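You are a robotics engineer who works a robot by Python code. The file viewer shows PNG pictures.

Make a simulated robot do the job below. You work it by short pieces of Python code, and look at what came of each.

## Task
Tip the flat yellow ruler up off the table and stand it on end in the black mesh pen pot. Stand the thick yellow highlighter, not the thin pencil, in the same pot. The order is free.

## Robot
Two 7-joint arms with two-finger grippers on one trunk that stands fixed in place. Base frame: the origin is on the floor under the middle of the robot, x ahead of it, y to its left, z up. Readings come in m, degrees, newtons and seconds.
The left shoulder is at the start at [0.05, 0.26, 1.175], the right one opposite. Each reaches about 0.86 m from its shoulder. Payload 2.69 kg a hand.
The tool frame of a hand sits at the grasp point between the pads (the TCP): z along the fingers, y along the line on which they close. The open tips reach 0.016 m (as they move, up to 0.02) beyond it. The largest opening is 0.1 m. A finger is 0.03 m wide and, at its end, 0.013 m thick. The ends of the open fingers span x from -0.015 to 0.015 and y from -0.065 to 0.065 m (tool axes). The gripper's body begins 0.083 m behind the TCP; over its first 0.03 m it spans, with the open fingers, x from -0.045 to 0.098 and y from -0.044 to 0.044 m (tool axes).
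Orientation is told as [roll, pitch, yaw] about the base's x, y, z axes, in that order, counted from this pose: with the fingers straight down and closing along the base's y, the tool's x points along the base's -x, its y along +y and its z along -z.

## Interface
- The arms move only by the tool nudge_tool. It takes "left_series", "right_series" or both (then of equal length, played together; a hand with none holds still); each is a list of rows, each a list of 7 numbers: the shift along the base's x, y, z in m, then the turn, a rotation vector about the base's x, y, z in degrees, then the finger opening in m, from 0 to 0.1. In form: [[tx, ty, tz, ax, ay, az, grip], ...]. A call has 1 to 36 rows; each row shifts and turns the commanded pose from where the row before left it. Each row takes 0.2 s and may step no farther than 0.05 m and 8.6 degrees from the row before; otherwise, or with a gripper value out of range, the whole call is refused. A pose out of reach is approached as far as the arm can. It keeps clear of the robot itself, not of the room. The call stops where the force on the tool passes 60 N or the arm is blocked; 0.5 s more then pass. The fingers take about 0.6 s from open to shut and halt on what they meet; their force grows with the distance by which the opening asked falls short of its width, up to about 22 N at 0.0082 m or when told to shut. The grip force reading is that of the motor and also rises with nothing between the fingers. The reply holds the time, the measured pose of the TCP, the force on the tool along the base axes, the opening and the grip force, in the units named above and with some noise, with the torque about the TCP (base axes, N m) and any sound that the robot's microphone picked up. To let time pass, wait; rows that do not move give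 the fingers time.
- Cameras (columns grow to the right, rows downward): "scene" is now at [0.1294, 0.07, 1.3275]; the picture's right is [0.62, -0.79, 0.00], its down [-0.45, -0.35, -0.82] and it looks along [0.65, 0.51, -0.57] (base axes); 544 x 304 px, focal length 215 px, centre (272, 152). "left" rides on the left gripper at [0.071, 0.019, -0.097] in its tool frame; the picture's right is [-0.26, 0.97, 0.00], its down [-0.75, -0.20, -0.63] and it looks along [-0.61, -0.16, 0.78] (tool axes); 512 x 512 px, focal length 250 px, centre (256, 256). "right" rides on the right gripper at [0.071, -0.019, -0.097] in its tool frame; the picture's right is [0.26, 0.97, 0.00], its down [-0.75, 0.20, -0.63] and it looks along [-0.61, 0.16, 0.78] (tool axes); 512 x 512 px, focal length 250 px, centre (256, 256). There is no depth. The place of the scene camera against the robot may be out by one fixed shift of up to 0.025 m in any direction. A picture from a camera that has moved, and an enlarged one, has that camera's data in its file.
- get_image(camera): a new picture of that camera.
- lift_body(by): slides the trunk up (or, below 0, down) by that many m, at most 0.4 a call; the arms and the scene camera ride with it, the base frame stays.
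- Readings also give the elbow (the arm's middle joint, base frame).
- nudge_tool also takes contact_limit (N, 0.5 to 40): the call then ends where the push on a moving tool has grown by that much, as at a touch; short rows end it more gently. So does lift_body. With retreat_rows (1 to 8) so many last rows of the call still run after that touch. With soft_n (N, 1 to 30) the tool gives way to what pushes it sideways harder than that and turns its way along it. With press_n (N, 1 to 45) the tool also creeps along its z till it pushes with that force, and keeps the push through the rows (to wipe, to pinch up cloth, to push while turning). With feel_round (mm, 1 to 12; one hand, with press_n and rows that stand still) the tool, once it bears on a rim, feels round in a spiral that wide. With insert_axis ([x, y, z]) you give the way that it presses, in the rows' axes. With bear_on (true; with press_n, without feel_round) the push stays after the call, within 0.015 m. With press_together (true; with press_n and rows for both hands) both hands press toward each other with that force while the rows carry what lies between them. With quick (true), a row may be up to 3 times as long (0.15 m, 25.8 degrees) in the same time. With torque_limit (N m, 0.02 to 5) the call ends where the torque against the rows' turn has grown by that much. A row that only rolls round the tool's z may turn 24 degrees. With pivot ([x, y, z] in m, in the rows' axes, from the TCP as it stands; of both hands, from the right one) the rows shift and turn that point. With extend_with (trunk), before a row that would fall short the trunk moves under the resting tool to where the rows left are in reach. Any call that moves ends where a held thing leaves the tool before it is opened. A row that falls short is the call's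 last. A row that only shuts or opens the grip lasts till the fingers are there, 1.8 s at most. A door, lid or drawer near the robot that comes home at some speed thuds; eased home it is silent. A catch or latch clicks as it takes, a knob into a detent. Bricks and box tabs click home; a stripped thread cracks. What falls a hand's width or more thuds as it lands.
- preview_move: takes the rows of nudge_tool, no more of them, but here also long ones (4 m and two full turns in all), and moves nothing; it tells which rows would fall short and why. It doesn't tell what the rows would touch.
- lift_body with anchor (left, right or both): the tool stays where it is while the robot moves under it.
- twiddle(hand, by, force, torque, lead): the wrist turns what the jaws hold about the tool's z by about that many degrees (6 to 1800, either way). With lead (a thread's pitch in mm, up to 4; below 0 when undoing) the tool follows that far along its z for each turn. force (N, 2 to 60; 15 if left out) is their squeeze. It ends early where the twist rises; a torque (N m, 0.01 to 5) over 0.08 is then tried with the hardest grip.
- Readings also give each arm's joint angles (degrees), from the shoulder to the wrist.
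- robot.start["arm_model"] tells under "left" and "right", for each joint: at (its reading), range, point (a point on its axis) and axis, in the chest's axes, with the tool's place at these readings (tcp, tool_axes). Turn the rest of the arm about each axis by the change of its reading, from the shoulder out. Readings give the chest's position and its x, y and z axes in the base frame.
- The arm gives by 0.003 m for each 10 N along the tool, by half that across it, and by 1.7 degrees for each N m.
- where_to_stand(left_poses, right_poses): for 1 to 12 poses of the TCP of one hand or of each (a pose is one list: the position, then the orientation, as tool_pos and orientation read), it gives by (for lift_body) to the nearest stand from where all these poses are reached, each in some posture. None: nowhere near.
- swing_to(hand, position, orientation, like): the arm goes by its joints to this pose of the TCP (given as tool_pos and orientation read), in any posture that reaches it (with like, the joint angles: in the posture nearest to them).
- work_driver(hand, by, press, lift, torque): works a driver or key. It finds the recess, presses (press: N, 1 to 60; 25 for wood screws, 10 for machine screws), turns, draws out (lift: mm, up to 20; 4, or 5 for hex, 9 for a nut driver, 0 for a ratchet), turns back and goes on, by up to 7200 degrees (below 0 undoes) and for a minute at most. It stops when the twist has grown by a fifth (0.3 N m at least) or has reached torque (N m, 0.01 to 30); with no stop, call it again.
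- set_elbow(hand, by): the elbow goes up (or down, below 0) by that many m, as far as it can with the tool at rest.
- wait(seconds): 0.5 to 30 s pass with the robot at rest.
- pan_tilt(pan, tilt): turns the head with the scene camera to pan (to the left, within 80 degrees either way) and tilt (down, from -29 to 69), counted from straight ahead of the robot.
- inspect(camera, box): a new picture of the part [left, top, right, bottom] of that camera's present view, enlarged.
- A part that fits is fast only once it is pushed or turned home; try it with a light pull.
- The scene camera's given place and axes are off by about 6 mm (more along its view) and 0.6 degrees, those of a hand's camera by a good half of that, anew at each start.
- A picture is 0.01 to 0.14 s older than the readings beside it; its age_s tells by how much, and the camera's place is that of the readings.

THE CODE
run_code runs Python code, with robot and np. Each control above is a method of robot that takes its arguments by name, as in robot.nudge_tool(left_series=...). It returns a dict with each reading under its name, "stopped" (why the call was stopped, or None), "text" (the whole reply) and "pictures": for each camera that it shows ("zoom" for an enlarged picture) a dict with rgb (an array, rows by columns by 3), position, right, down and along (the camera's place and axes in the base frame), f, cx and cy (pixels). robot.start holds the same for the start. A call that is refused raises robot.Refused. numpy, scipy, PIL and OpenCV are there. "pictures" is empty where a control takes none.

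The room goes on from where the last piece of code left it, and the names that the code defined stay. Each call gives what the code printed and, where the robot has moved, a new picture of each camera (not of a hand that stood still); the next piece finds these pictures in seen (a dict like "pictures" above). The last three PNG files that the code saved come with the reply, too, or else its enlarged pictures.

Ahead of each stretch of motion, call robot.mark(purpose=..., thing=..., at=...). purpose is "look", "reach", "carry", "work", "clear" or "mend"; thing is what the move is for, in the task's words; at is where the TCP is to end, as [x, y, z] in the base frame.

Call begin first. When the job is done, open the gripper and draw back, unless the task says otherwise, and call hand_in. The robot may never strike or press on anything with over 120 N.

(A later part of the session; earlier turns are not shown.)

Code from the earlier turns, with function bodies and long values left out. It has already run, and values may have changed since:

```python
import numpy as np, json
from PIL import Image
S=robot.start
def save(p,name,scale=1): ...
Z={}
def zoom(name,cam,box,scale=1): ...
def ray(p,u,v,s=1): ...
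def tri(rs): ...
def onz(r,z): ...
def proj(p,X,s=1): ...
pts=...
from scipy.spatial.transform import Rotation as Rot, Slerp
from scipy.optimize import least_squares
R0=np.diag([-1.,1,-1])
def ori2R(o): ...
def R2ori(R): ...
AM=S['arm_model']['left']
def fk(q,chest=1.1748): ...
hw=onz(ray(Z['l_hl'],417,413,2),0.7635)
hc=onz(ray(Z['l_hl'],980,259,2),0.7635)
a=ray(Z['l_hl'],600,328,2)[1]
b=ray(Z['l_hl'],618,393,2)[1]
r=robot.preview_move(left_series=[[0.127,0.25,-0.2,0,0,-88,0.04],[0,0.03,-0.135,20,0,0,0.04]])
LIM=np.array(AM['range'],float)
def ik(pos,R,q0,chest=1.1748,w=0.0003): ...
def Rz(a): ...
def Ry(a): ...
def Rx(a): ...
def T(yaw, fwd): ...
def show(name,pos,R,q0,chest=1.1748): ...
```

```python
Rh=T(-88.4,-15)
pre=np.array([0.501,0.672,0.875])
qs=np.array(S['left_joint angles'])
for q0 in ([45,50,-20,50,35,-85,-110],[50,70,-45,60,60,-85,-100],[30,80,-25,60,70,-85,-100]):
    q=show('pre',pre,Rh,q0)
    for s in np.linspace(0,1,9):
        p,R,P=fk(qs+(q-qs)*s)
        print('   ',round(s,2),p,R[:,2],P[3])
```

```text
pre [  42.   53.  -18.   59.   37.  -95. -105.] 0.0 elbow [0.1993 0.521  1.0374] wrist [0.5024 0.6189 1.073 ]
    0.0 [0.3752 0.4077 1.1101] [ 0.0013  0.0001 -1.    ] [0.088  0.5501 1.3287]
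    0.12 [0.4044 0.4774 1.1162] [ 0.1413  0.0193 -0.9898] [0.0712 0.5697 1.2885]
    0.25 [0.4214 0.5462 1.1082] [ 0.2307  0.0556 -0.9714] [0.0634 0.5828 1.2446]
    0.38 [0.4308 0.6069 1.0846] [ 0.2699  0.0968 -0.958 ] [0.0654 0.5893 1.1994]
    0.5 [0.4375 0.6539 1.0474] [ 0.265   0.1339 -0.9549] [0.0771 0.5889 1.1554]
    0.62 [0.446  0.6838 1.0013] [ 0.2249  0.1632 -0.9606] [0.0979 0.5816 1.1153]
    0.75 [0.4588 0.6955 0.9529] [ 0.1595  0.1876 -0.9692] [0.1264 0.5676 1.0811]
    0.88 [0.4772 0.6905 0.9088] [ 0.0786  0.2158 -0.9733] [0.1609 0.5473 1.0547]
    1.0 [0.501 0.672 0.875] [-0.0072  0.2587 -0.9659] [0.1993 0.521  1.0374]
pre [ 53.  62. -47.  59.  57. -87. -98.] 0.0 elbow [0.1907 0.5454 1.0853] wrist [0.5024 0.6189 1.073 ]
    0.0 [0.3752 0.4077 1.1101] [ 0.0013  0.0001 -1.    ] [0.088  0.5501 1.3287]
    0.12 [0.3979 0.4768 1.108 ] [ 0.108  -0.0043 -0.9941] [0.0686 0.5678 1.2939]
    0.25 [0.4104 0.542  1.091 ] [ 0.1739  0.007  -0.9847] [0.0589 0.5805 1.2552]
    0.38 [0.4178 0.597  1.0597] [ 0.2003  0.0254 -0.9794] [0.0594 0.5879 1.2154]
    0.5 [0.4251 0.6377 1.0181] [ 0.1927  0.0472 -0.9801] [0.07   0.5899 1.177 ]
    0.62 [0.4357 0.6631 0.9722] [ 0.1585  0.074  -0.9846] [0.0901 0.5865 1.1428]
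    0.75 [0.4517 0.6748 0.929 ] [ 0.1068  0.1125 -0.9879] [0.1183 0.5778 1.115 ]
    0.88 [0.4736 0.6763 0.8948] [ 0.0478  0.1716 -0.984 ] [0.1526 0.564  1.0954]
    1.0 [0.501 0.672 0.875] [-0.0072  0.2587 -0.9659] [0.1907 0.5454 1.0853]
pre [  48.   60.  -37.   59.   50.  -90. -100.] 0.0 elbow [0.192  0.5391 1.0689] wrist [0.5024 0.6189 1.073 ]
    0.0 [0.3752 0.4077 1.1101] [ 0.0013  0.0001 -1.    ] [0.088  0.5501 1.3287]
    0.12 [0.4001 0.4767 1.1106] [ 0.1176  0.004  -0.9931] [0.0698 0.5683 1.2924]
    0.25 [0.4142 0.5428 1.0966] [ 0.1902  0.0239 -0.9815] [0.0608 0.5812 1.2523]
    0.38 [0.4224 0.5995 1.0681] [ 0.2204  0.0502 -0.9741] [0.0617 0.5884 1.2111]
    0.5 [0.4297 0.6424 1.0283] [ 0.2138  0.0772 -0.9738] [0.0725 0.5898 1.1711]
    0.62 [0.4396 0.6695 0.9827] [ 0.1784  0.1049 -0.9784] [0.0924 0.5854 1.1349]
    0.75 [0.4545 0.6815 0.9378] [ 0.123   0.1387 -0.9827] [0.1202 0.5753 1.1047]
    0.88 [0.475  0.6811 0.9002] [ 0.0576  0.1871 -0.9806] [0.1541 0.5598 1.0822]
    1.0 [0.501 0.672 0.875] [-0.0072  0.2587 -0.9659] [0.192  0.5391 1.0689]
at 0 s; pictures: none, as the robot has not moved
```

```python
def zq(name,cam,box):
    Z[name]=robot.inspect(camera=cam,box=box)['pictures']['zoom'];return Z[name]
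zq('l_pot','left',[225,234,311,320]);zq('s_pot','scene',[262,146,353,197]);zq('r_pot','right',[285,258,371,344])
robot.mark(purpose='reach',thing='thick yellow highlighter',at=[0.501,0.682,0.779])
r=robot.swing_to(hand='left',position=pre.tolist(),orientation=R2ori(Rh).tolist(),like=[44,55,-24,59,41,-94,-103])
print(r['text'])
save(Z['l_pot'],'a.png',2);save(Z['s_pot'],'b.png',2);save(Z['r_pot'],'c.png',2)
```

```text
time_s: 3.1
left_tool_pos: [0.5014, 0.672, 0.8758]
left_orientation: [0.0, 15.2, -88.6]
left_wrist_force: [-0.3, 0.0, 0.4]
left_wrist_torque: [0.01, -0.01, 0.01]
left_width: 0.1
left_grasp_force: 0.2
left_joint angles: [43.2, 55.5, -23.6, 58.8, 41.3, -93.3, -103.4]
left_elbow: [0.1955, 0.5286, 1.0466]
right_tool_pos: [0.3697, 0.0726, 1.0965]
right_orientation: [0.0, 0.0, 0.0]
right_wrist_force: [0.1, 0.6, -0.3]
right_wrist_torque: [-0.02, 0.02, 0.04]
right_width: 0.1003
right_grasp_force: 0.0
right_joint angles: [100.4, 0.3, -78.8, 92.6, -78.9, 100.6, -85.7]
right_elbow: [0.3743, -0.2434, 1.2382]
trunk travel left (down, up): [-0.233, 0.09]
chest position: [-0.0001, -0.0001, 1.1752]
chest axes: [[1.0, 0.0, 0.0001], [0.0, 1.0, 0.0], [-0.0001, 0.0, 1.0]]
head pan, tilt: [38.0, 34.8]
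at 3 s; pictures: scene, left, a.png, b.png, c.png
```

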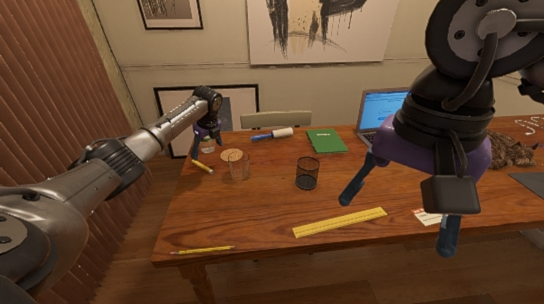

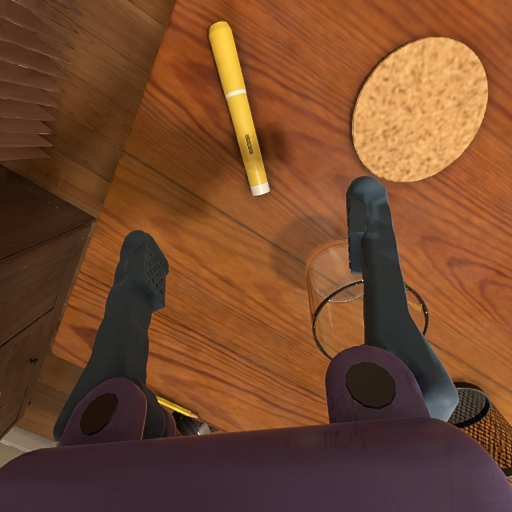

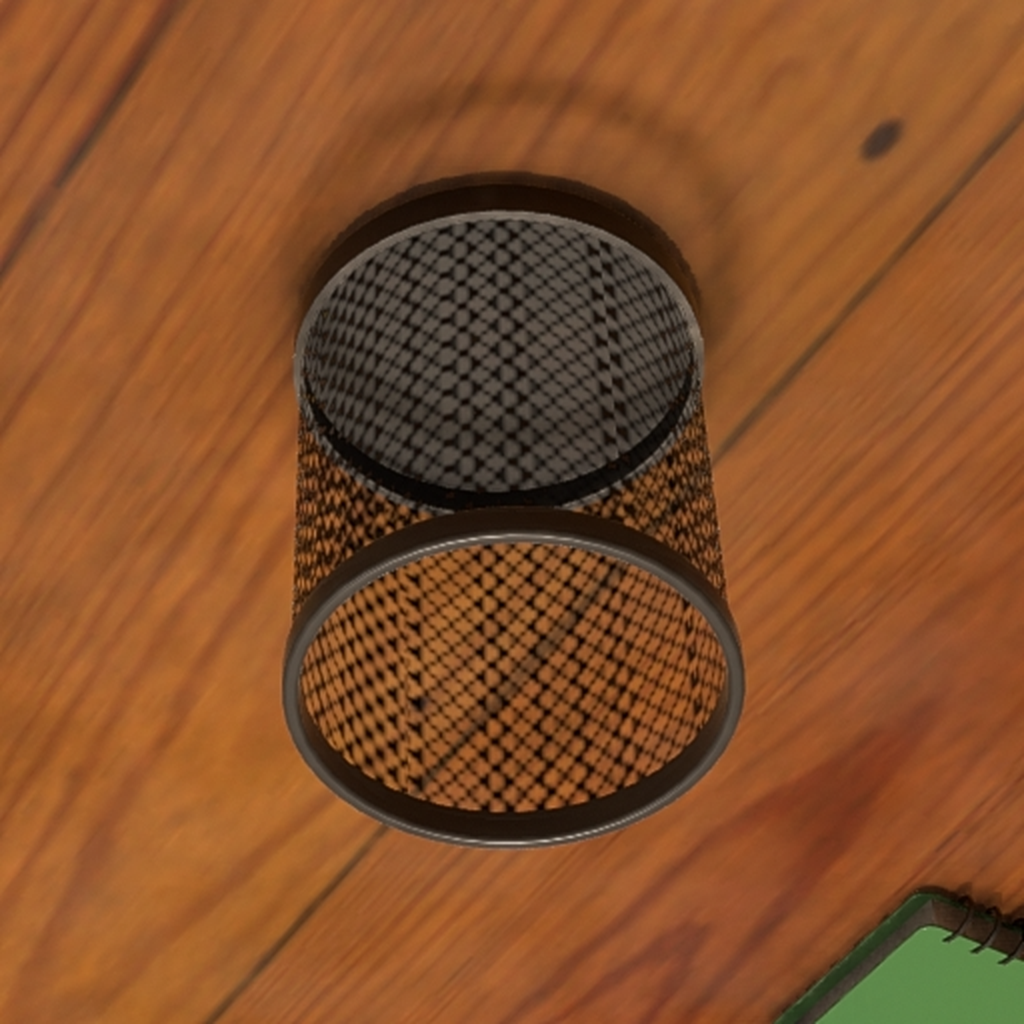

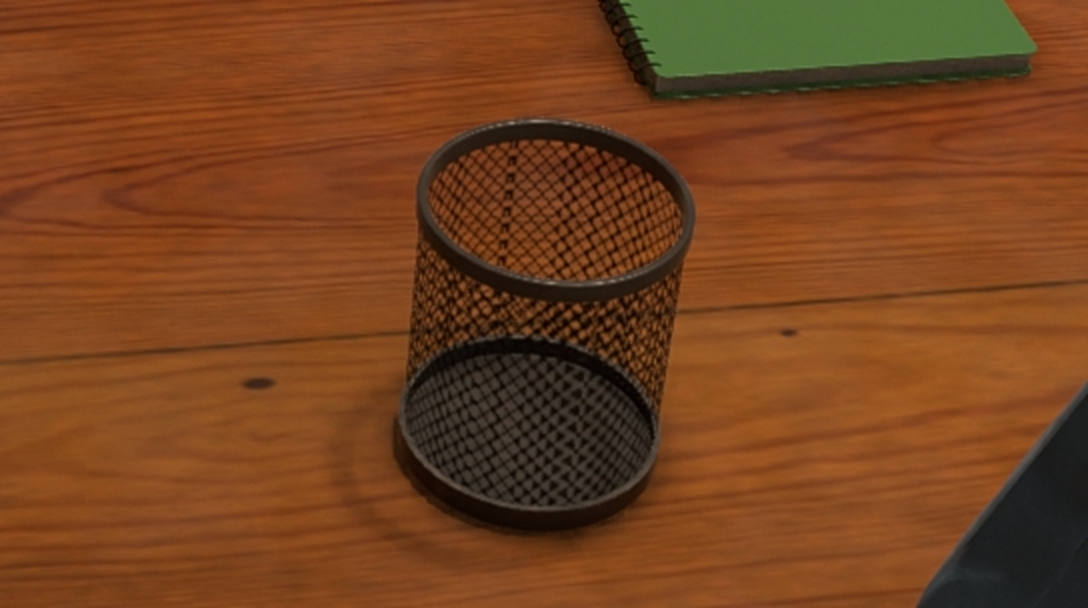

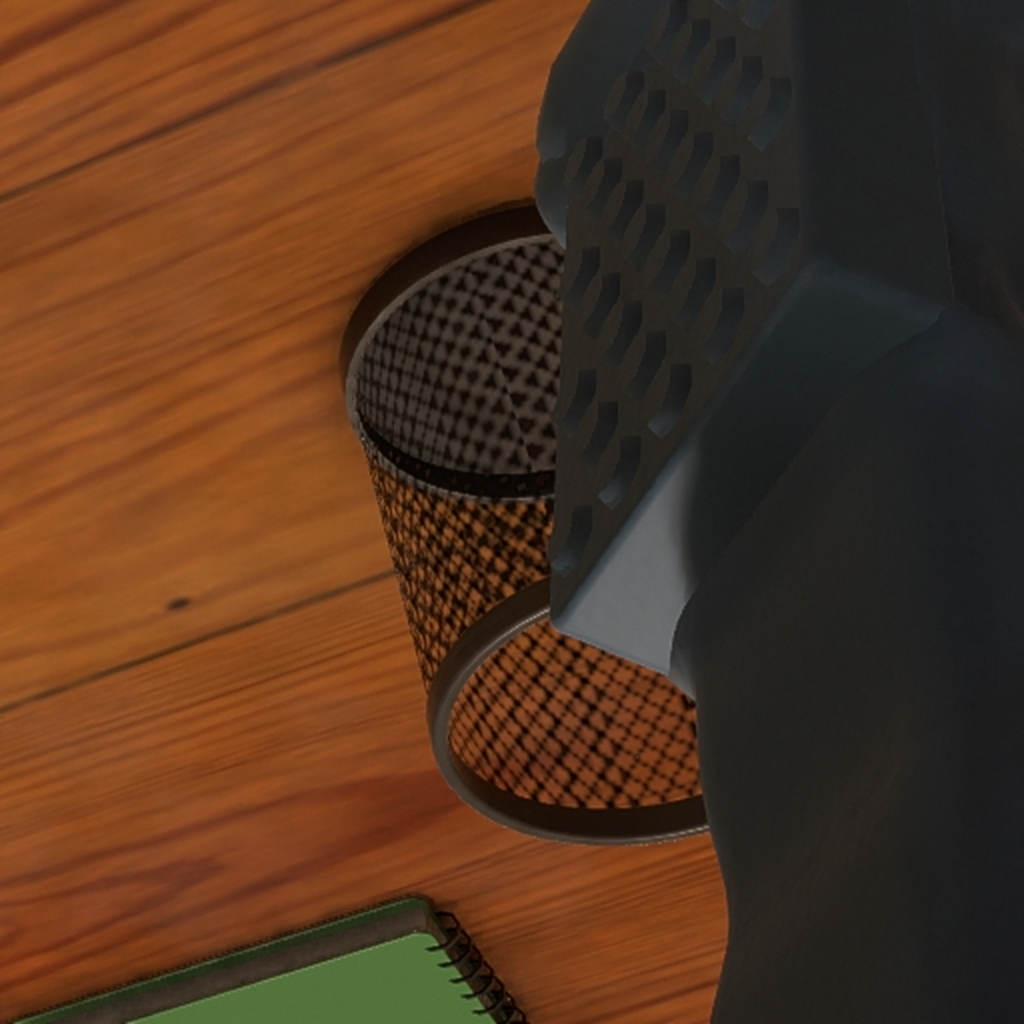

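```python
last=r
zoom('l2_hl','left',[145,10,345,210],2)
zoom('l2_co','left',[335,25,505,195],2)
zoom('s2','scene',[160,105,280,185],2)
```

```text
l2_hl (512, 512, 3) 638.9 284.2 629.8
l2_co (512, 512, 3) 751.7 -237.9 695.7
s2 (304, 544, 3) 817.4 469.6 178.6
at 3 s; pictures: l2_hl.png, l2_co.png, s2.png
```

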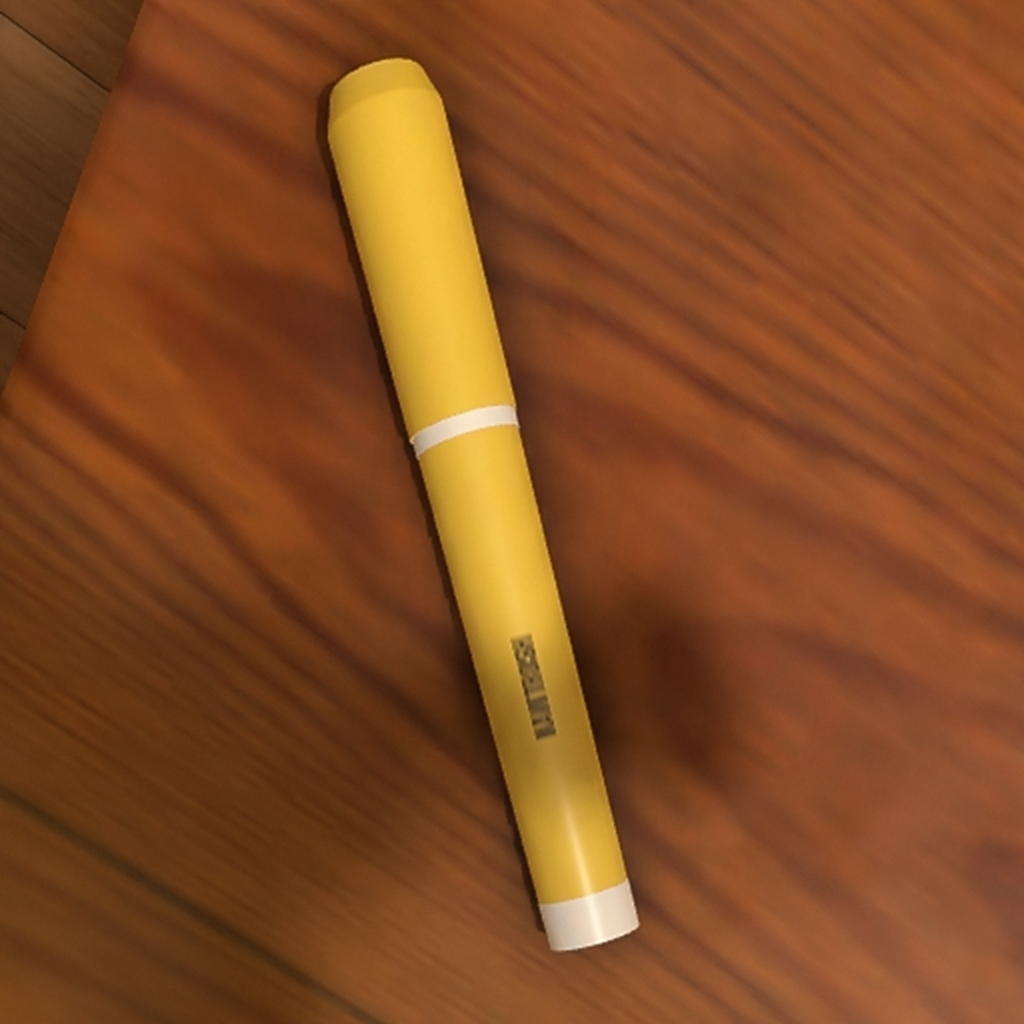

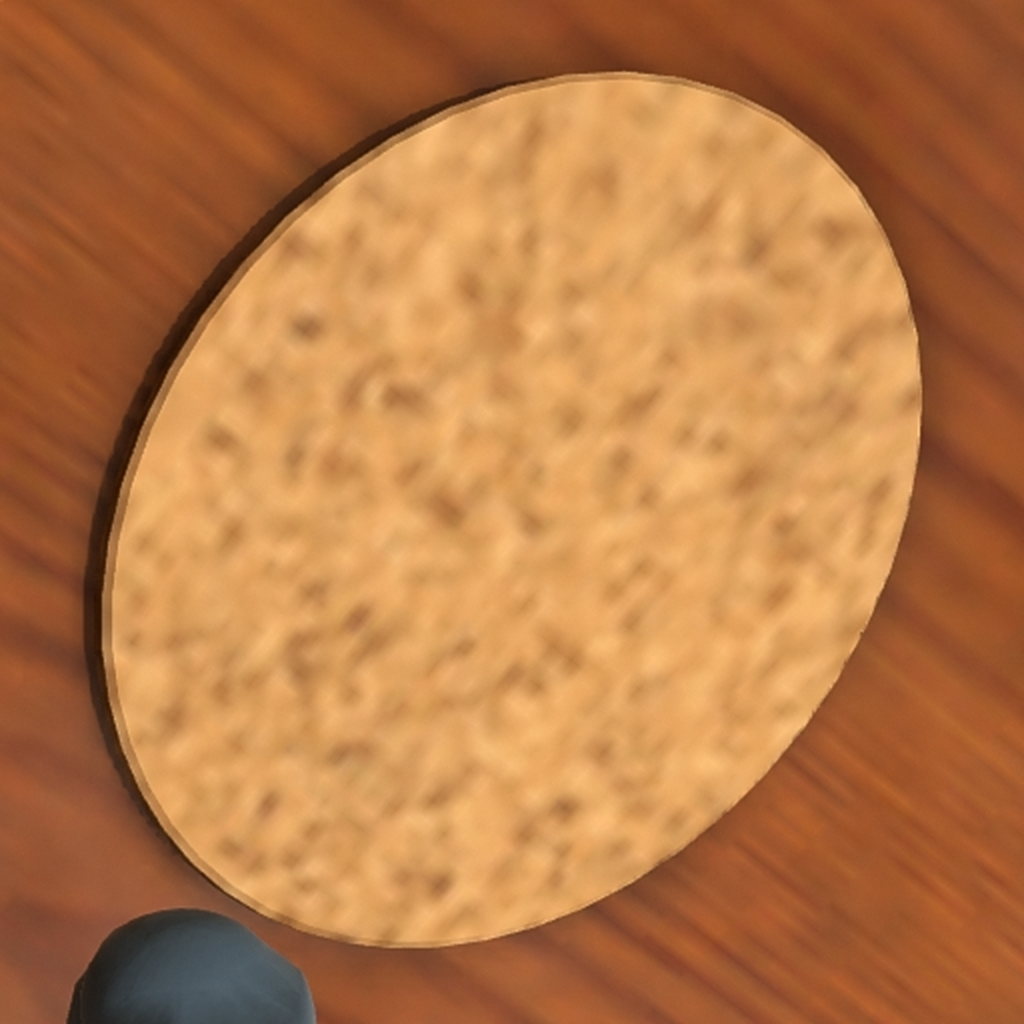

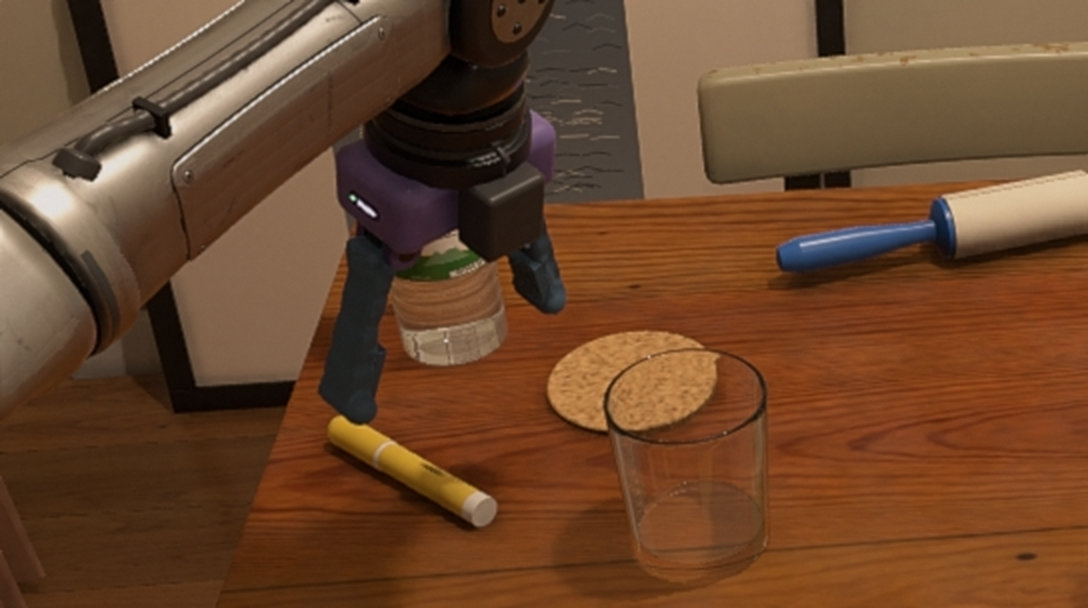

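```python
print('white',tri([ray(Z['l_hl'],417,413,2),ray(Z['l2_hl'],594,933,2)]),onz(ray(Z['l2_hl'],594,933,2),0.7635))
print('ring',tri([ray(Z['l_hl'],775,315,2),ray(Z['l2_hl'],465,433,2)]),onz(ray(Z['l2_hl'],465,433,2),0.7635))
print('cap',onz(ray(Z['l2_hl'],377,85,2),0.7635))
def corr(p,c):
    A=np.array([p['right'],p['down'],p['along']]).T
    A2=A@Rot.from_rotvec(c[3:]).as_matrix()
    q=dict(p);q['position']=np.array(p['position'])+A@c[:3];q['right'],q['down'],q['along']=A2.T
    return q
# point obs: name -> (dz above table or None, [(pic,u,v,scale)])
OBS={}
for k,(l,r_,s) in pts.items(): OBS[k]=(0.003,[('l_rul',*l,2),('r_rul',*r_,2),('s_rul',*s,1)])
OBS['white']=(0.0082,[('l_hl',417,413,2),('l2_hl',594,933,2),('r_gl',871,310,2),('s_gl',394,443,2)])
OBS['ring']=(0.0085,[('l_hl',775,315,2),('l2_hl',465,433,2),('s_gl',236,355,2)])
OBS['k1']=(0,[('l_hl',683,970,2),('r_gl',581,871,2),('s2',634,287,2)])
OBS['k2']=(0,[('l_hl',885,1011,2),('r_gl',676,966,2)])
OBS['k3']=(0,[('l_pot',882,139,2),('s_pot',258,383,2)])
OBS['k4']=(0,[('r_pot',179,604,2),('s_pot',788,332,2)])
OBS['nb']=(None,[('l_pot',927,922,2),('s_pot',660,78,2),('r_pot',428,930,2)])
CIR={'pot_top':[('l_pot',2,[(283,690),(745,690),(514,850),(514,531),(350,805),(680,803)]),('s_pot',2,[(417,190),(695,215),(540,118),(572,288)]),('r_pot',2,[(432,735),(615,845),(500,824),(545,609)])],
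     'pot_ring':[('l_pot',2,[(294,362),(704,355),(500,210)]),('s_pot',2,[(399,415),(660,440),(545,513),(515,336)]),('r_pot',2,[(346,390),(540,233),(520,501)])],
     'coaster':[('l2_co',2,[(620,72),(921,400),(410,948),(102,620),(290,215),(740,800)]),('l_hl',2,[(535,675),(645,770),(395,974),(560,905),(290,925),(380,730)]),('s_gl',2,[(490,250),(640,160),(540,185)])],
     'glass':[('r_gl',2,[(370,710),(778,610),(500,785),(680,537)]),('s_gl',2,[(578,278),(836,255),(725,188),(690,338)]),('l2',1,[(312,322),(429,318),(345,286)])]}
Z['l2']=seen['left']
def BA(extra=None):
    names=list(OBS);cn=list(CIR)
    x0=np.r_[np.zeros(18),0.755,np.concatenate([tri([ray(Z[o[0]],*o[1:]) for o in OBS[k][1]])[0] for k in names]),np.concatenate([C0[k] for k in cn])]
    def un(x):
        return {'l':x[:6],'r':x[6:12],'s':x[12:18]},x[18],dict(zip(names,x[19:19+3*len(names)].reshape(-1,3))),dict(zip(cn,x[19+3*len(names):].reshape(-1,4)))
    def f(x):
        C,zt,P,K=un(x);res=[]
        for k,(a,b) in {'l':(0.003,0.35),'r':(0.003,0.35),'s':(0.008,0.6)}.items(): res+=list(C[k][:3]/a)+list(C[k][3:]/np.radians(b))
        for k in names:
            dz,ob=OBS[k]
            if dz is not None: res.append((P[k][2]-zt-dz)/0.0004)
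            for n,u,v,s in ob:
                p=corr(Z[n],C[n[0]]);res+=list((proj(p,P[k],s)-[u,v])/s/p['f']/0.0015)
        for k in cn:
            for n,s,uvs in CIR[k]:
                p=corr(Z[n],C[n[0]])
                for u,v in uvs:
                    X=onz(ray(p,u,v,s),K[k][2]);res.append((np.linalg.norm(X[:2]-K[k][:2])-K[k][3])/0.0012)
        if extra: res+=extra(C,zt,P,K)
        return np.array(res)
    s=least_squares(f,x0,x_scale=0.001);print('rms',np.sqrt(np.mean(s.fun**2)),'max',np.abs(s.fun).max())
    cov=np.linalg.inv(s.jac.T@s.jac);print('sd zt',np.sqrt(cov[18,18]),'sd l',np.sqrt(np.diag(cov)[:6]))
    return un(s.x)
C0={'pot_top':[0.695,0.348,0.845,0.04],'pot_ring':[0.695,0.348,0.765,0.04],'coaster':[0.63,0.7,0.76,0.05],'glass':[0.563,0.57,0.85,0.04]}
CC,zt,P,K=BA()
print(CC,zt);print(P);print(K)
```

```text
white (array([0.5009, 0.6738, 0.7559]), [0.0036, 0.0036]) [0.4987 0.6772 0.7635]
ring (array([0.4975, 0.752 , 0.7611]), [0.0029, 0.0029]) [0.4956 0.7537 0.7635]
cap [0.4942 0.7959 0.7635]
rms 0.4252309402038333 max 1.922982047566151
sd zt 0.002855891407384879 sd l [0.0016 0.002  0.002  0.0032 0.0033 0.003 ]
{'l': array([ 0.0035, -0.0009, -0.001 ,  0.0003,  0.0016, -0.0057]), 'r': array([-0.0008, -0.0011, -0.0032,  0.0048,  0.0006,  0.0031]), 's': array([-0.0023,  0.0061,  0.0154, -0.0004, -0.0081, -0.0072])} 0.747625868538007
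{'near300': array([0.4693, 0.2541, 0.7506]), 'far300': array([0.4893, 0.2815, 0.7506]), 'near0': array([0.7242, 0.0694, 0.7507]), 'far0': array([0.7448, 0.0971, 0.7506]), 'white': array([0.5018, 0.6761, 0.7557]), 'ring': array([0.4982, 0.7556, 0.7563]), 'k1': array([0.7114, 0.7895, 0.7476]), 'k2': array([0.7453, 0.8575, 0.7476]), 'k3': array([0.659 , 0.4374, 0.7476]), 'k4': array([0.7919, 0.3137, 0.7476]), 'nb': array([0.8811, 0.4135, 0.7605])}
{'pot_top': array([0.689 , 0.3542, 0.8469, 0.0411]), 'pot_ring': array([0.6894, 0.354 , 0.7578, 0.0411]), 'coaster': array([0.6362, 0.7078, 0.7528, 0.0503]), 'glass': array([0.5649, 0.5793, 0.84  , 0.0406])}
at 3 s; pictures: none, as the robot has not moved
```

```python
def pose(r): return np.array(r['left_tool_pos']),ori2R(r['left_orientation'])
def brief(r):
    print({k:r[k] for k in r if k.startswith('left') or k in('stopped','time_s','chest position') or 'sound' in k or 'heard' in k})
    ex=[l for l in r['text'].split('\n') if not l.startswith(('left_','right_','time_s','trunk','chest','head'))]
    if ex: print(ex)
def torows(p0,R0_,ps,Rs,gs):
    rows=[]
    for p,R,g in zip(ps,Rs,gs):
        rows.append([*map(float,p-p0),*map(float,Rot.from_matrix(R@R0_.T).as_rotvec(degrees=True)),float(g)]);p0,R0_=p,R
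    return rows
def ease(n): 
    t=np.arange(1,n+1)/n;return 0.35*t+0.65*(3*t*t-2*t**3)
def line(p0,Ra,p1,Rb,g0,g1,n,gfrac=1.0):
    s=ease(n);sl=Slerp([0,1],Rot.from_matrix([Ra,Rb]))
    return torows(p0,Ra,[p0+(np.array(p1)-p0)*k for k in s],sl(np.clip(s,0,1)).as_matrix(),[g0+(g1-g0)*min(1,(i+1)/n/gfrac) for i in range(n)])
p0,Rc=pose(last)
Rh=T(-87.7,-15)
rows=line(p0,Rc,[0.501,0.695,0.783],Rh,0.1,0.04,7,0.7)
print(robot.preview_move(left_series=rows+[[0,0,-0.02,0,0,0,0.04]])['text'])
robot.mark(purpose='reach',thing='thick yellow highlighter',at=[0.501,0.695,0.773])
r=robot.nudge_tool(left_series=rows);brief(r);last=r
```

```text
every row is in reach
{'stopped': None, 'time_s': 4.9, 'left_tool_pos': [0.5002, 0.6959, 0.782], 'left_orientation': [-0.2, 15.0, -87.7], 'left_wrist_force': [0.7, 0.0, -0.4], 'left_wrist_torque': [0.0, -0.01, 0.01], 'left_width': 0.04, 'left_grasp_force': 0.2, 'left_joint angles': [44.3, 48.8, -25.9, 39.8, 38.2, -78.7, -108.8], 'left_elbow': [0.2192, 0.502, 1.0283], "left joints allow a turn about the tool's z of": [60.0, -300.0], 'chest position': [-0.0, -0.0001, 1.1751]}
["left joints allow a turn about the tool's z of: [60.0, -300.0]"]
at 5 s; pictures: scene, left
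```

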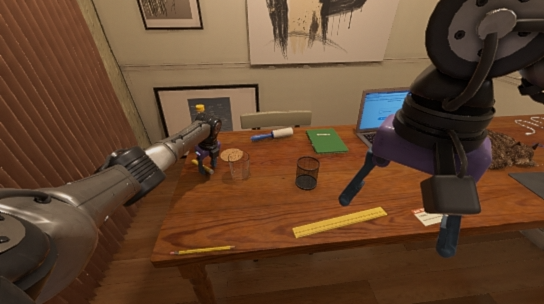

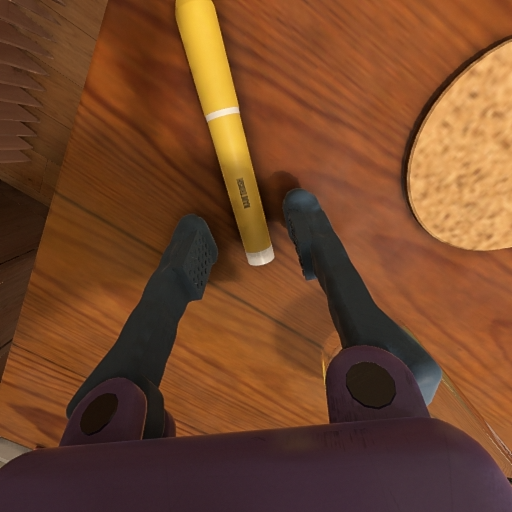

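```python
Z['l3']=seen['left']
zoom('l3_hl','left',[145,95,345,295],2)
zoom('s3','scene',[170,135,260,186],2)
```

```text
l3_hl (512, 512, 3) 638.9 284.2 412.2
s3 (304, 544, 3) 1282.1 611.8 101.3
at 5 s; pictures: l3_hl.png, s3.png
```

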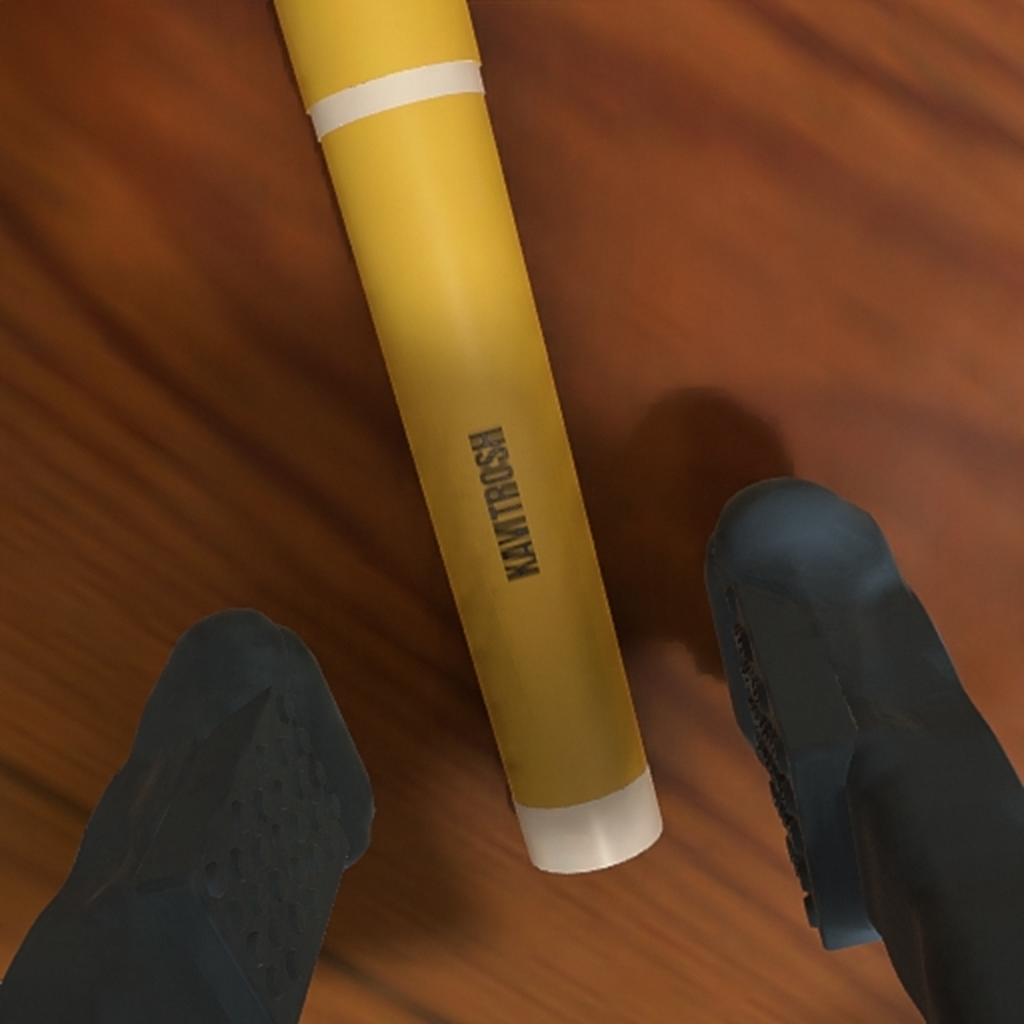

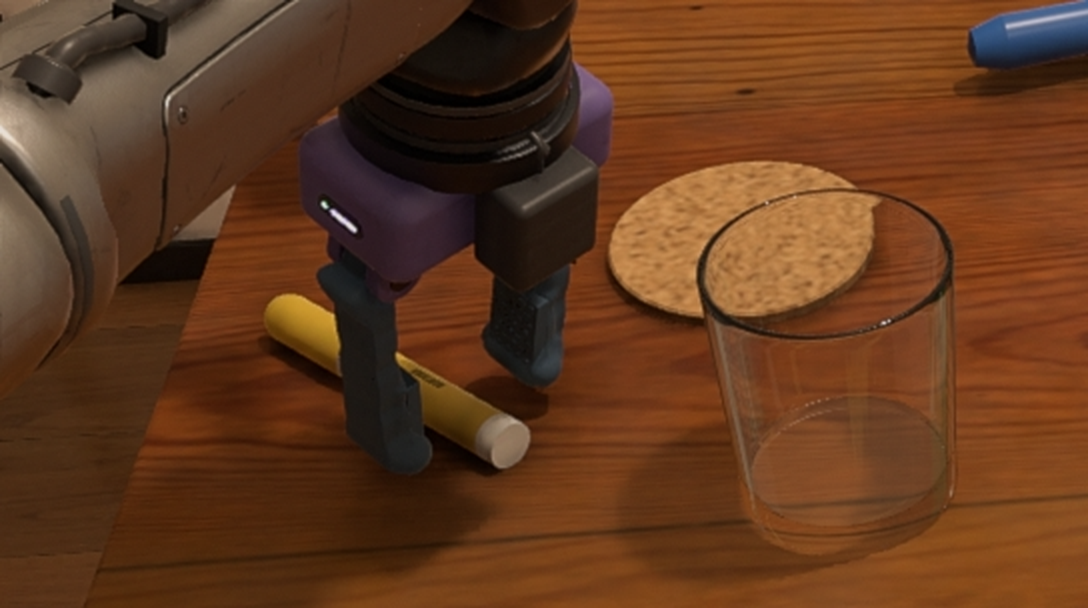

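```python
OBS['white'][1].append(('l3_hl',596,842,2));OBS['ring'][1].append(('l3_hl',398,104,2))
def ex(C,zt,P,K): return [(np.linalg.norm(P['near300']-P['near0'])-0.312)/0.0015]
CC,zt,P,K=BA(ex)
print(CC,zt);print(P['white'],P['ring']);print(K)
p0,Rc=pose(last)
print('white in tool',Rc.T@(P['white']-p0),'ring',Rc.T@(P['ring']-p0))
pl=corr(Z['l3_hl'],CC['l'])
for y in (-0.0265,0.0265): print(proj(pl,p0+Rc@[0.012,y,0.0135],2))
```

```text
rms 0.47554985144223827 max 2.2289781341377393
sd zt 0.0023952936069630577 sd l [0.0013 0.0016 0.0019 0.002  0.0028 0.0028]
{'l': array([ 0.0051,  0.0004, -0.0005, -0.0007, -0.0004, -0.0069]), 'r': array([ 0.0005,  0.001 , -0.0025,  0.0046,  0.0003,  0.0023]), 's': array([-0.0026,  0.004 ,  0.0178, -0.001 , -0.0076, -0.0081])} 0.7505383487413171
[0.5024 0.6746 0.7586] [0.499  0.7533 0.7592]
{'pot_top': array([0.6891, 0.3547, 0.8491, 0.041 ]), 'pot_ring': array([0.6894, 0.3543, 0.7605, 0.0409]), 'coaster': array([0.6356, 0.7061, 0.7556, 0.0498]), 'glass': array([0.5654, 0.5789, 0.8419, 0.0404])}
white in tool [-0.0267  0.0014  0.0171] ring [0.0495 0.0012 0.0369]
[238.2173 632.3601]
[757.8227 509.5918]
at 5 s; pictures: none, as the robot has not moved
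```

```python
robot.mark(purpose='reach',thing='thick yellow highlighter',at=[0.5015,0.693,0.773])
rows=[[0.0007,-0.002,-0.003,0,0,0,0.04],[0.0003,-0.001,-0.002,0,0,0,0.04]]+[[0,0,-0.001,0,0,0,0.04]]*9
r=robot.nudge_tool(left_series=rows,contact_limit=2.5);brief(r);last=r
```

```text
{'stopped': "stopped in row 10 (left hand): the force on the tool changed by as much as was asked; the commanded pose now lies on the row's line, as far along as the tool got", 'time_s': 7.4, 'left_tool_pos': [0.502, 0.6919, 0.7714], 'left_orientation': [-0.2, 15.0, -87.7], 'left_wrist_force': [1.3, -0.7, 0.8], 'left_wrist_torque': [-0.01, -0.05, 0.0], 'left_width': 0.04, 'left_grasp_force': 0.0, 'left_joint angles': [43.8, 48.0, -26.0, 39.1, 38.0, -77.6, -108.4], 'left_elbow': [0.2216, 0.4998, 1.0237], "left joints allow a turn about the tool's z of": [60.0, -300.0], 'chest position': [-0.0, -0.0002, 1.1751]}
["left joints allow a turn about the tool's z of: [60.0, -300.0]", "stopped in row 10 (left hand): the force on the tool changed by as much as was asked; the commanded pose now lies on the row's line, as far along as the tool got"]
at 7 s; pictures: scene, left
```

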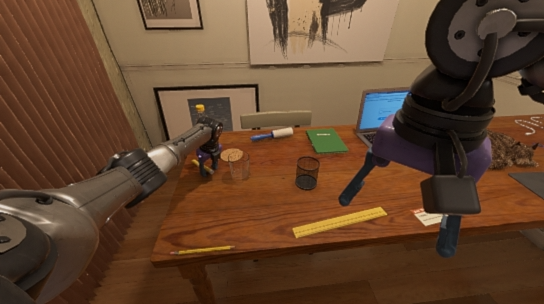

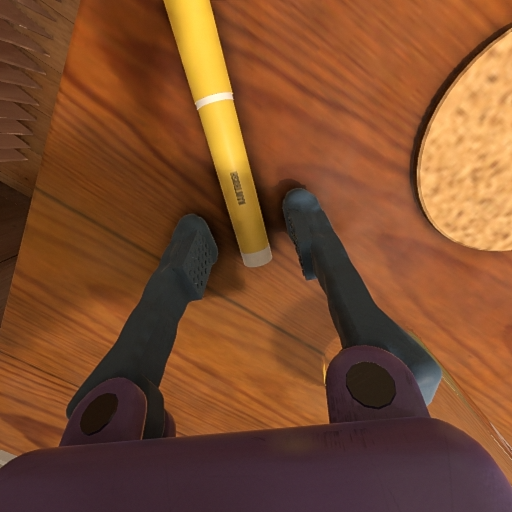

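```python
r=robot.nudge_tool(left_series=[[0,0,0.0003,0,0,0,0.024],[0,0,0,0,0,0,0.014],[0,0,0,0,0,0,0.0]]);brief(r);last=r
zoom('l4_hl','left',[145,85,355,295],2)
zoom('s4','scene',[170,135,260,186],2)
```

```text
{'stopped': None, 'time_s': 9.1, 'left_tool_pos': [0.5017, 0.6922, 0.7716], 'left_orientation': [0.1, 14.5, -87.5], 'left_wrist_force': [-0.2, -0.3, -0.4], 'left_mean force': [-0.11, -0.18, -0.31], 'left_wrist_torque': [0.02, 0.03, -0.03], 'left_width': 0.0155, 'left_grasp_force': 19.7, 'left_joint angles': [44.0, 47.9, -25.8, 38.5, 38.3, -77.3, -108.9], 'left_elbow': [0.2238, 0.5001, 1.0214], "left joints allow a turn about the tool's z of": [60.0, -300.0], 'chest position': [-0.0, -0.0001, 1.1751]}
["left joints allow a turn about the tool's z of: [60.0, -300.0]"]
l4_hl (512, 512, 3) 608.5 270.6 416.9
s4 (304, 544, 3) 1282.1 611.8 101.3
at 9 s; pictures: scene, left, l4_hl.png, s4.png
```

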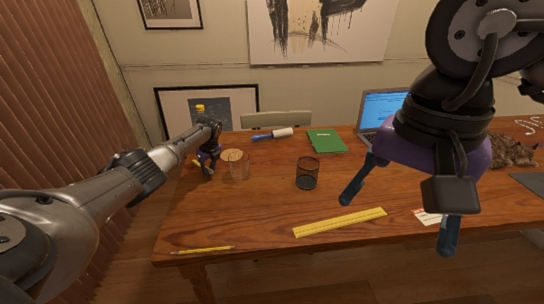

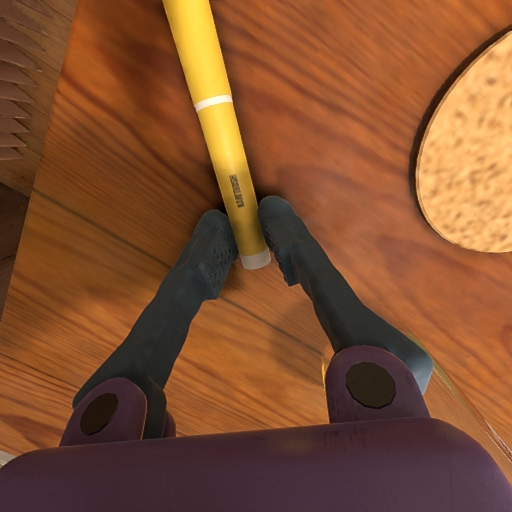

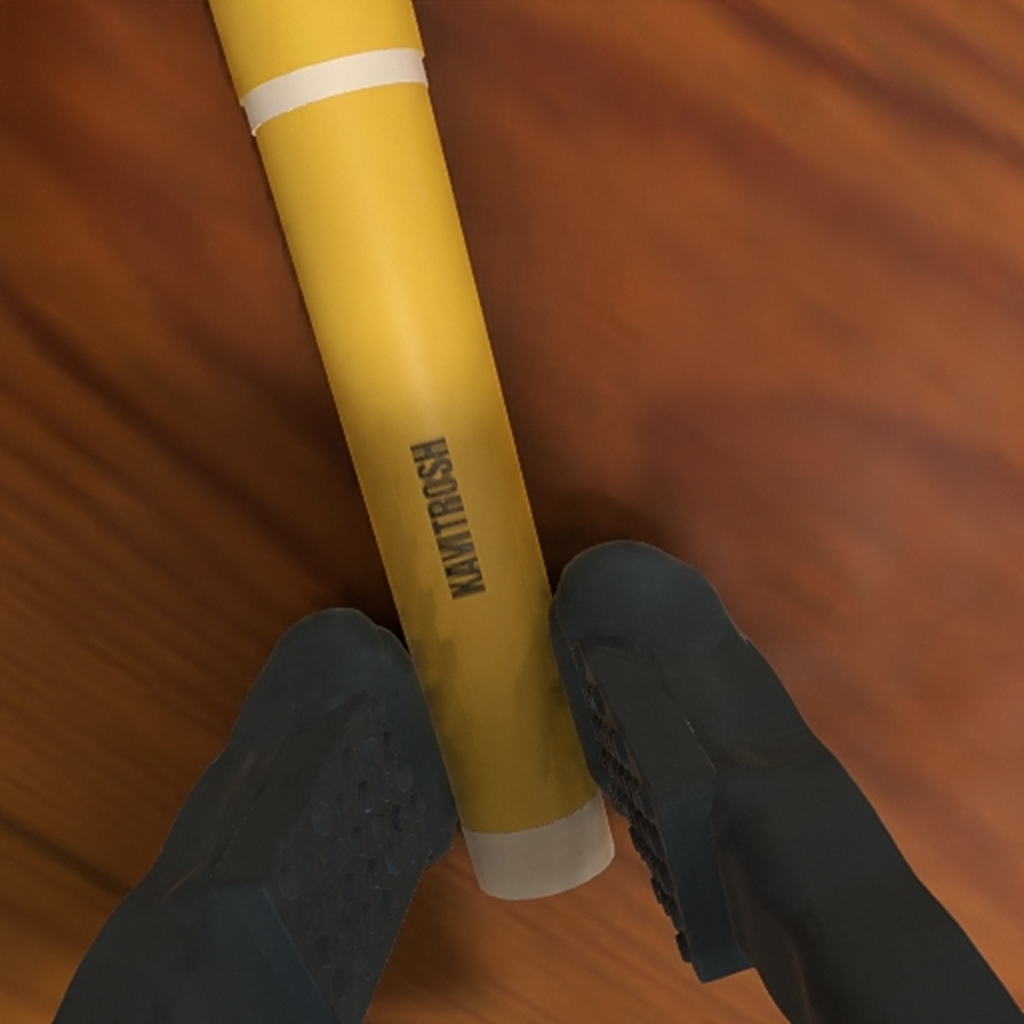

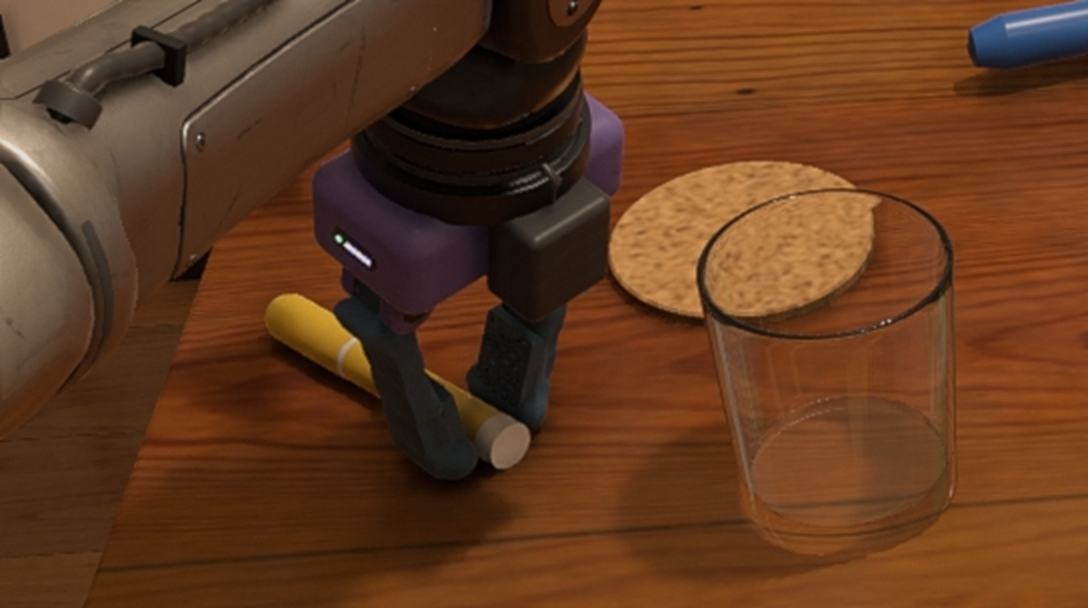

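```python
from scipy.interpolate import PchipInterpolator, CubicSpline
def ex(C,zt,P,K): return [(np.linalg.norm(P['near300']-P['near0'])-0.312)/0.0015,(zt-0.7498)/0.001]
CC,zt,P,K=BA(ex);print(zt,K)
POT=K['pot_top'].copy()
p0,Rc=pose(last)
hd=(P['ring']-P['white']);hd[2]=0;hd/=np.linalg.norm(hd)
capw=onz(ray(corr(Z['l2_hl'],CC['l']),377,78,2),zt+0.0085);Lh=np.linalg.norm(capw-P['white']);print('len',Lh)
h_top=Rc.T@(P['white']-p0);h_bot=Rc.T@(P['white']+hd*Lh-p0);print(h_top,h_bot)
def lean(az,ang): return Rot.from_rotvec(np.array([-np.sin(np.radians(az)),np.cos(np.radians(az)),0])*np.radians(ang)).as_matrix()
Rf=T(-30,75.5)
pf=np.array([POT[0]-0.008,POT[1]+0.006,POT[2]+0.022])-Rf@h_bot;print(pf)
def bez(c,t):
    c=[np.array(x,float) for x in c]
    while len(c)>1: c=[a+(b-a)*t for a,b in zip(c,c[1:])]
    return c[0]
def sm(t): t=np.clip(t,0,1);return t*t*(3-2*t)
n=26;s=ease(n);tt=np.arange(1,n+1)/n
ps=[bez([p0,p0+[0,0,0.2],[0.56,0.52,1.03],pf+[-0.01,0.02,0.03],pf],k) for k in s]
def rs(t):
    t=np.clip((t-0.1)/0.86,0,1);return 0.5*t+0.5*sm(t)
Rs=[T(-87.6+57.6*rs(t),-14.7+90.2*rs(t)) for t in tt]
rowsH=torows(p0,Rc,ps,Rs,[0]*n)
q=np.array(last['left_joint angles'])
for i in range(0,n,2):
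    q,e=ik(ps[i],Rs[i],q);print(i,ps[i],ps[i]+Rs[i]@h_bot,np.round(q),round(e,4),fk(q)[2][5])
print(np.max(np.linalg.norm(np.array(rowsH)[:,:3],axis=1)),np.max(np.linalg.norm(np.array(rowsH)[:,3:6],axis=1)))
print(robot.preview_move(left_series=rowsH+[[0,0,-0.11,0,0,0,0]])['text'])
```

```text
rms 0.4745027326039428 max 2.256849265963641
sd zt 0.0009228211689819528 sd l [0.0012 0.001  0.0012 0.002  0.0028 0.0028]
0.7499095689091574 {'pot_top': array([0.6893, 0.3547, 0.8485, 0.041 ]), 'pot_ring': array([0.6896, 0.3544, 0.7599, 0.0409]), 'coaster': array([0.6357, 0.7062, 0.755 , 0.0498]), 'glass': array([0.5655, 0.579 , 0.8413, 0.0404])}
len 0.12264604700762842
[-0.0204 -0.      0.0088] [ 0.0984 -0.0001  0.0395]
[0.6695 0.3676 0.9756]
0 [0.5018 0.6919 0.7844] [0.4973 0.797  0.7711] [  44.   49.  -26.   41.   39.  -79. -108.] 0.0 [0.5039 0.6399 0.9827]
2 [0.5031 0.6881 0.8196] [0.4977 0.793  0.8048] [  44.   51.  -25.   47.   40.  -85. -107.] 0.0 [0.5056 0.6391 1.0187]
4 [0.5074 0.6765 0.8619] [0.4959 0.779  0.8371] [  49.   52.  -23.   47.   43.  -93. -105.] 0.0 [0.5108 0.6467 1.0647]
6 [0.5163 0.6542 0.9044] [0.4973 0.7516 0.8671] [  53.   52.  -20.   47.   46. -100. -102.] 0.0 [0.5171 0.6496 1.1094]
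8 [0.5306 0.6206 0.942 ] [0.5044 0.7095 0.8904] [  57.   50.  -17.   48.   49. -106.  -95.] 0.0 [0.5233 0.6451 1.1454]
10 [0.5501 0.5782 0.9709] [0.5184 0.655  0.9049] [  58.   48.  -12.   50.   54. -110.  -85.] 0.0 [0.5278 0.6322 1.1674]
12 [0.5735 0.5312 0.9898] [0.5396 0.5929 0.9105] [  56.   44.   -5.   55.   59. -109.  -73.] 0.0 [0.5296 0.6113 1.1733]
14 [0.5985 0.4848 0.999 ] [0.5665 0.5301 0.9087] [  51.   40.    2.   62.   62. -104.  -62.] 0.0 [0.5282 0.5845 1.1637]
16 [0.6221 0.4437 1.0004] [0.5961 0.4731 0.9019] [ 46.  34.   7.  69.  63. -97. -55.] 0.0 [0.524  0.5549 1.1419]
18 [0.642  0.4112 0.9965] [0.6251 0.4268 0.893 ] [ 40.  29.  12.  74.  63. -88. -50.] 0.0 [0.5177 0.5259 1.1124]
20 [0.6563 0.3888 0.99  ] [0.6499 0.3936 0.8843] [ 36.  23.  15.  79.  62. -79. -49.] 0.0 [0.5104 0.5006 1.0806]
22 [0.6648 0.3755 0.9831] [0.6686 0.3729 0.8772] [ 32.  19.  17.  81.  61. -71. -50.] 0.0 [0.5029 0.4811 1.0513]
24 [0.6687 0.3691 0.9776] [0.6805 0.3622 0.8724] [ 30.  15.  19.  83.  61. -65. -52.] 0.0 [0.4968 0.4683 1.0289]
0.027999198963651634 5.977714399641985
every row is in reach
at 9 s; pictures: scene
```

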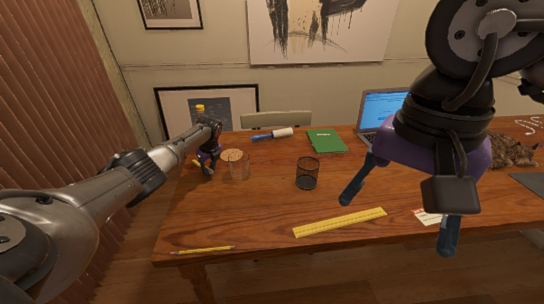

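```python
robot.mark(purpose='carry',thing='thick yellow highlighter',at=pf.tolist())
r=robot.nudge_tool(left_series=rowsH[:4]);brief(r);last=r
zoom('l5_hl','left',[145,85,355,295],2)
```

```text
{'stopped': None, 'time_s': 10.4, 'left_tool_pos': [0.5045, 0.6846, 0.8416], 'left_orientation': [0.0, 11.5, -85.5], 'left_wrist_force': [-1.2, 0.4, 0.8], 'left_wrist_torque': [-0.02, 0.03, 0.0], 'left_width': 0.0155, 'left_grasp_force': 19.8, 'left_joint angles': [46.2, 51.9, -23.5, 47.1, 41.0, -88.8, -106.4], 'left_elbow': [0.2128, 0.516, 1.0409], "left joints allow a turn about the tool's z of": [70.0, -300.0], 'chest position': [-0.0, -0.0, 1.1751]}
["left joints allow a turn about the tool's z of: [70.0, -300.0]"]
l5_hl (512, 512, 3) 608.5 270.6 416.9
at 10 s; pictures: scene, left, l5_hl.png
```

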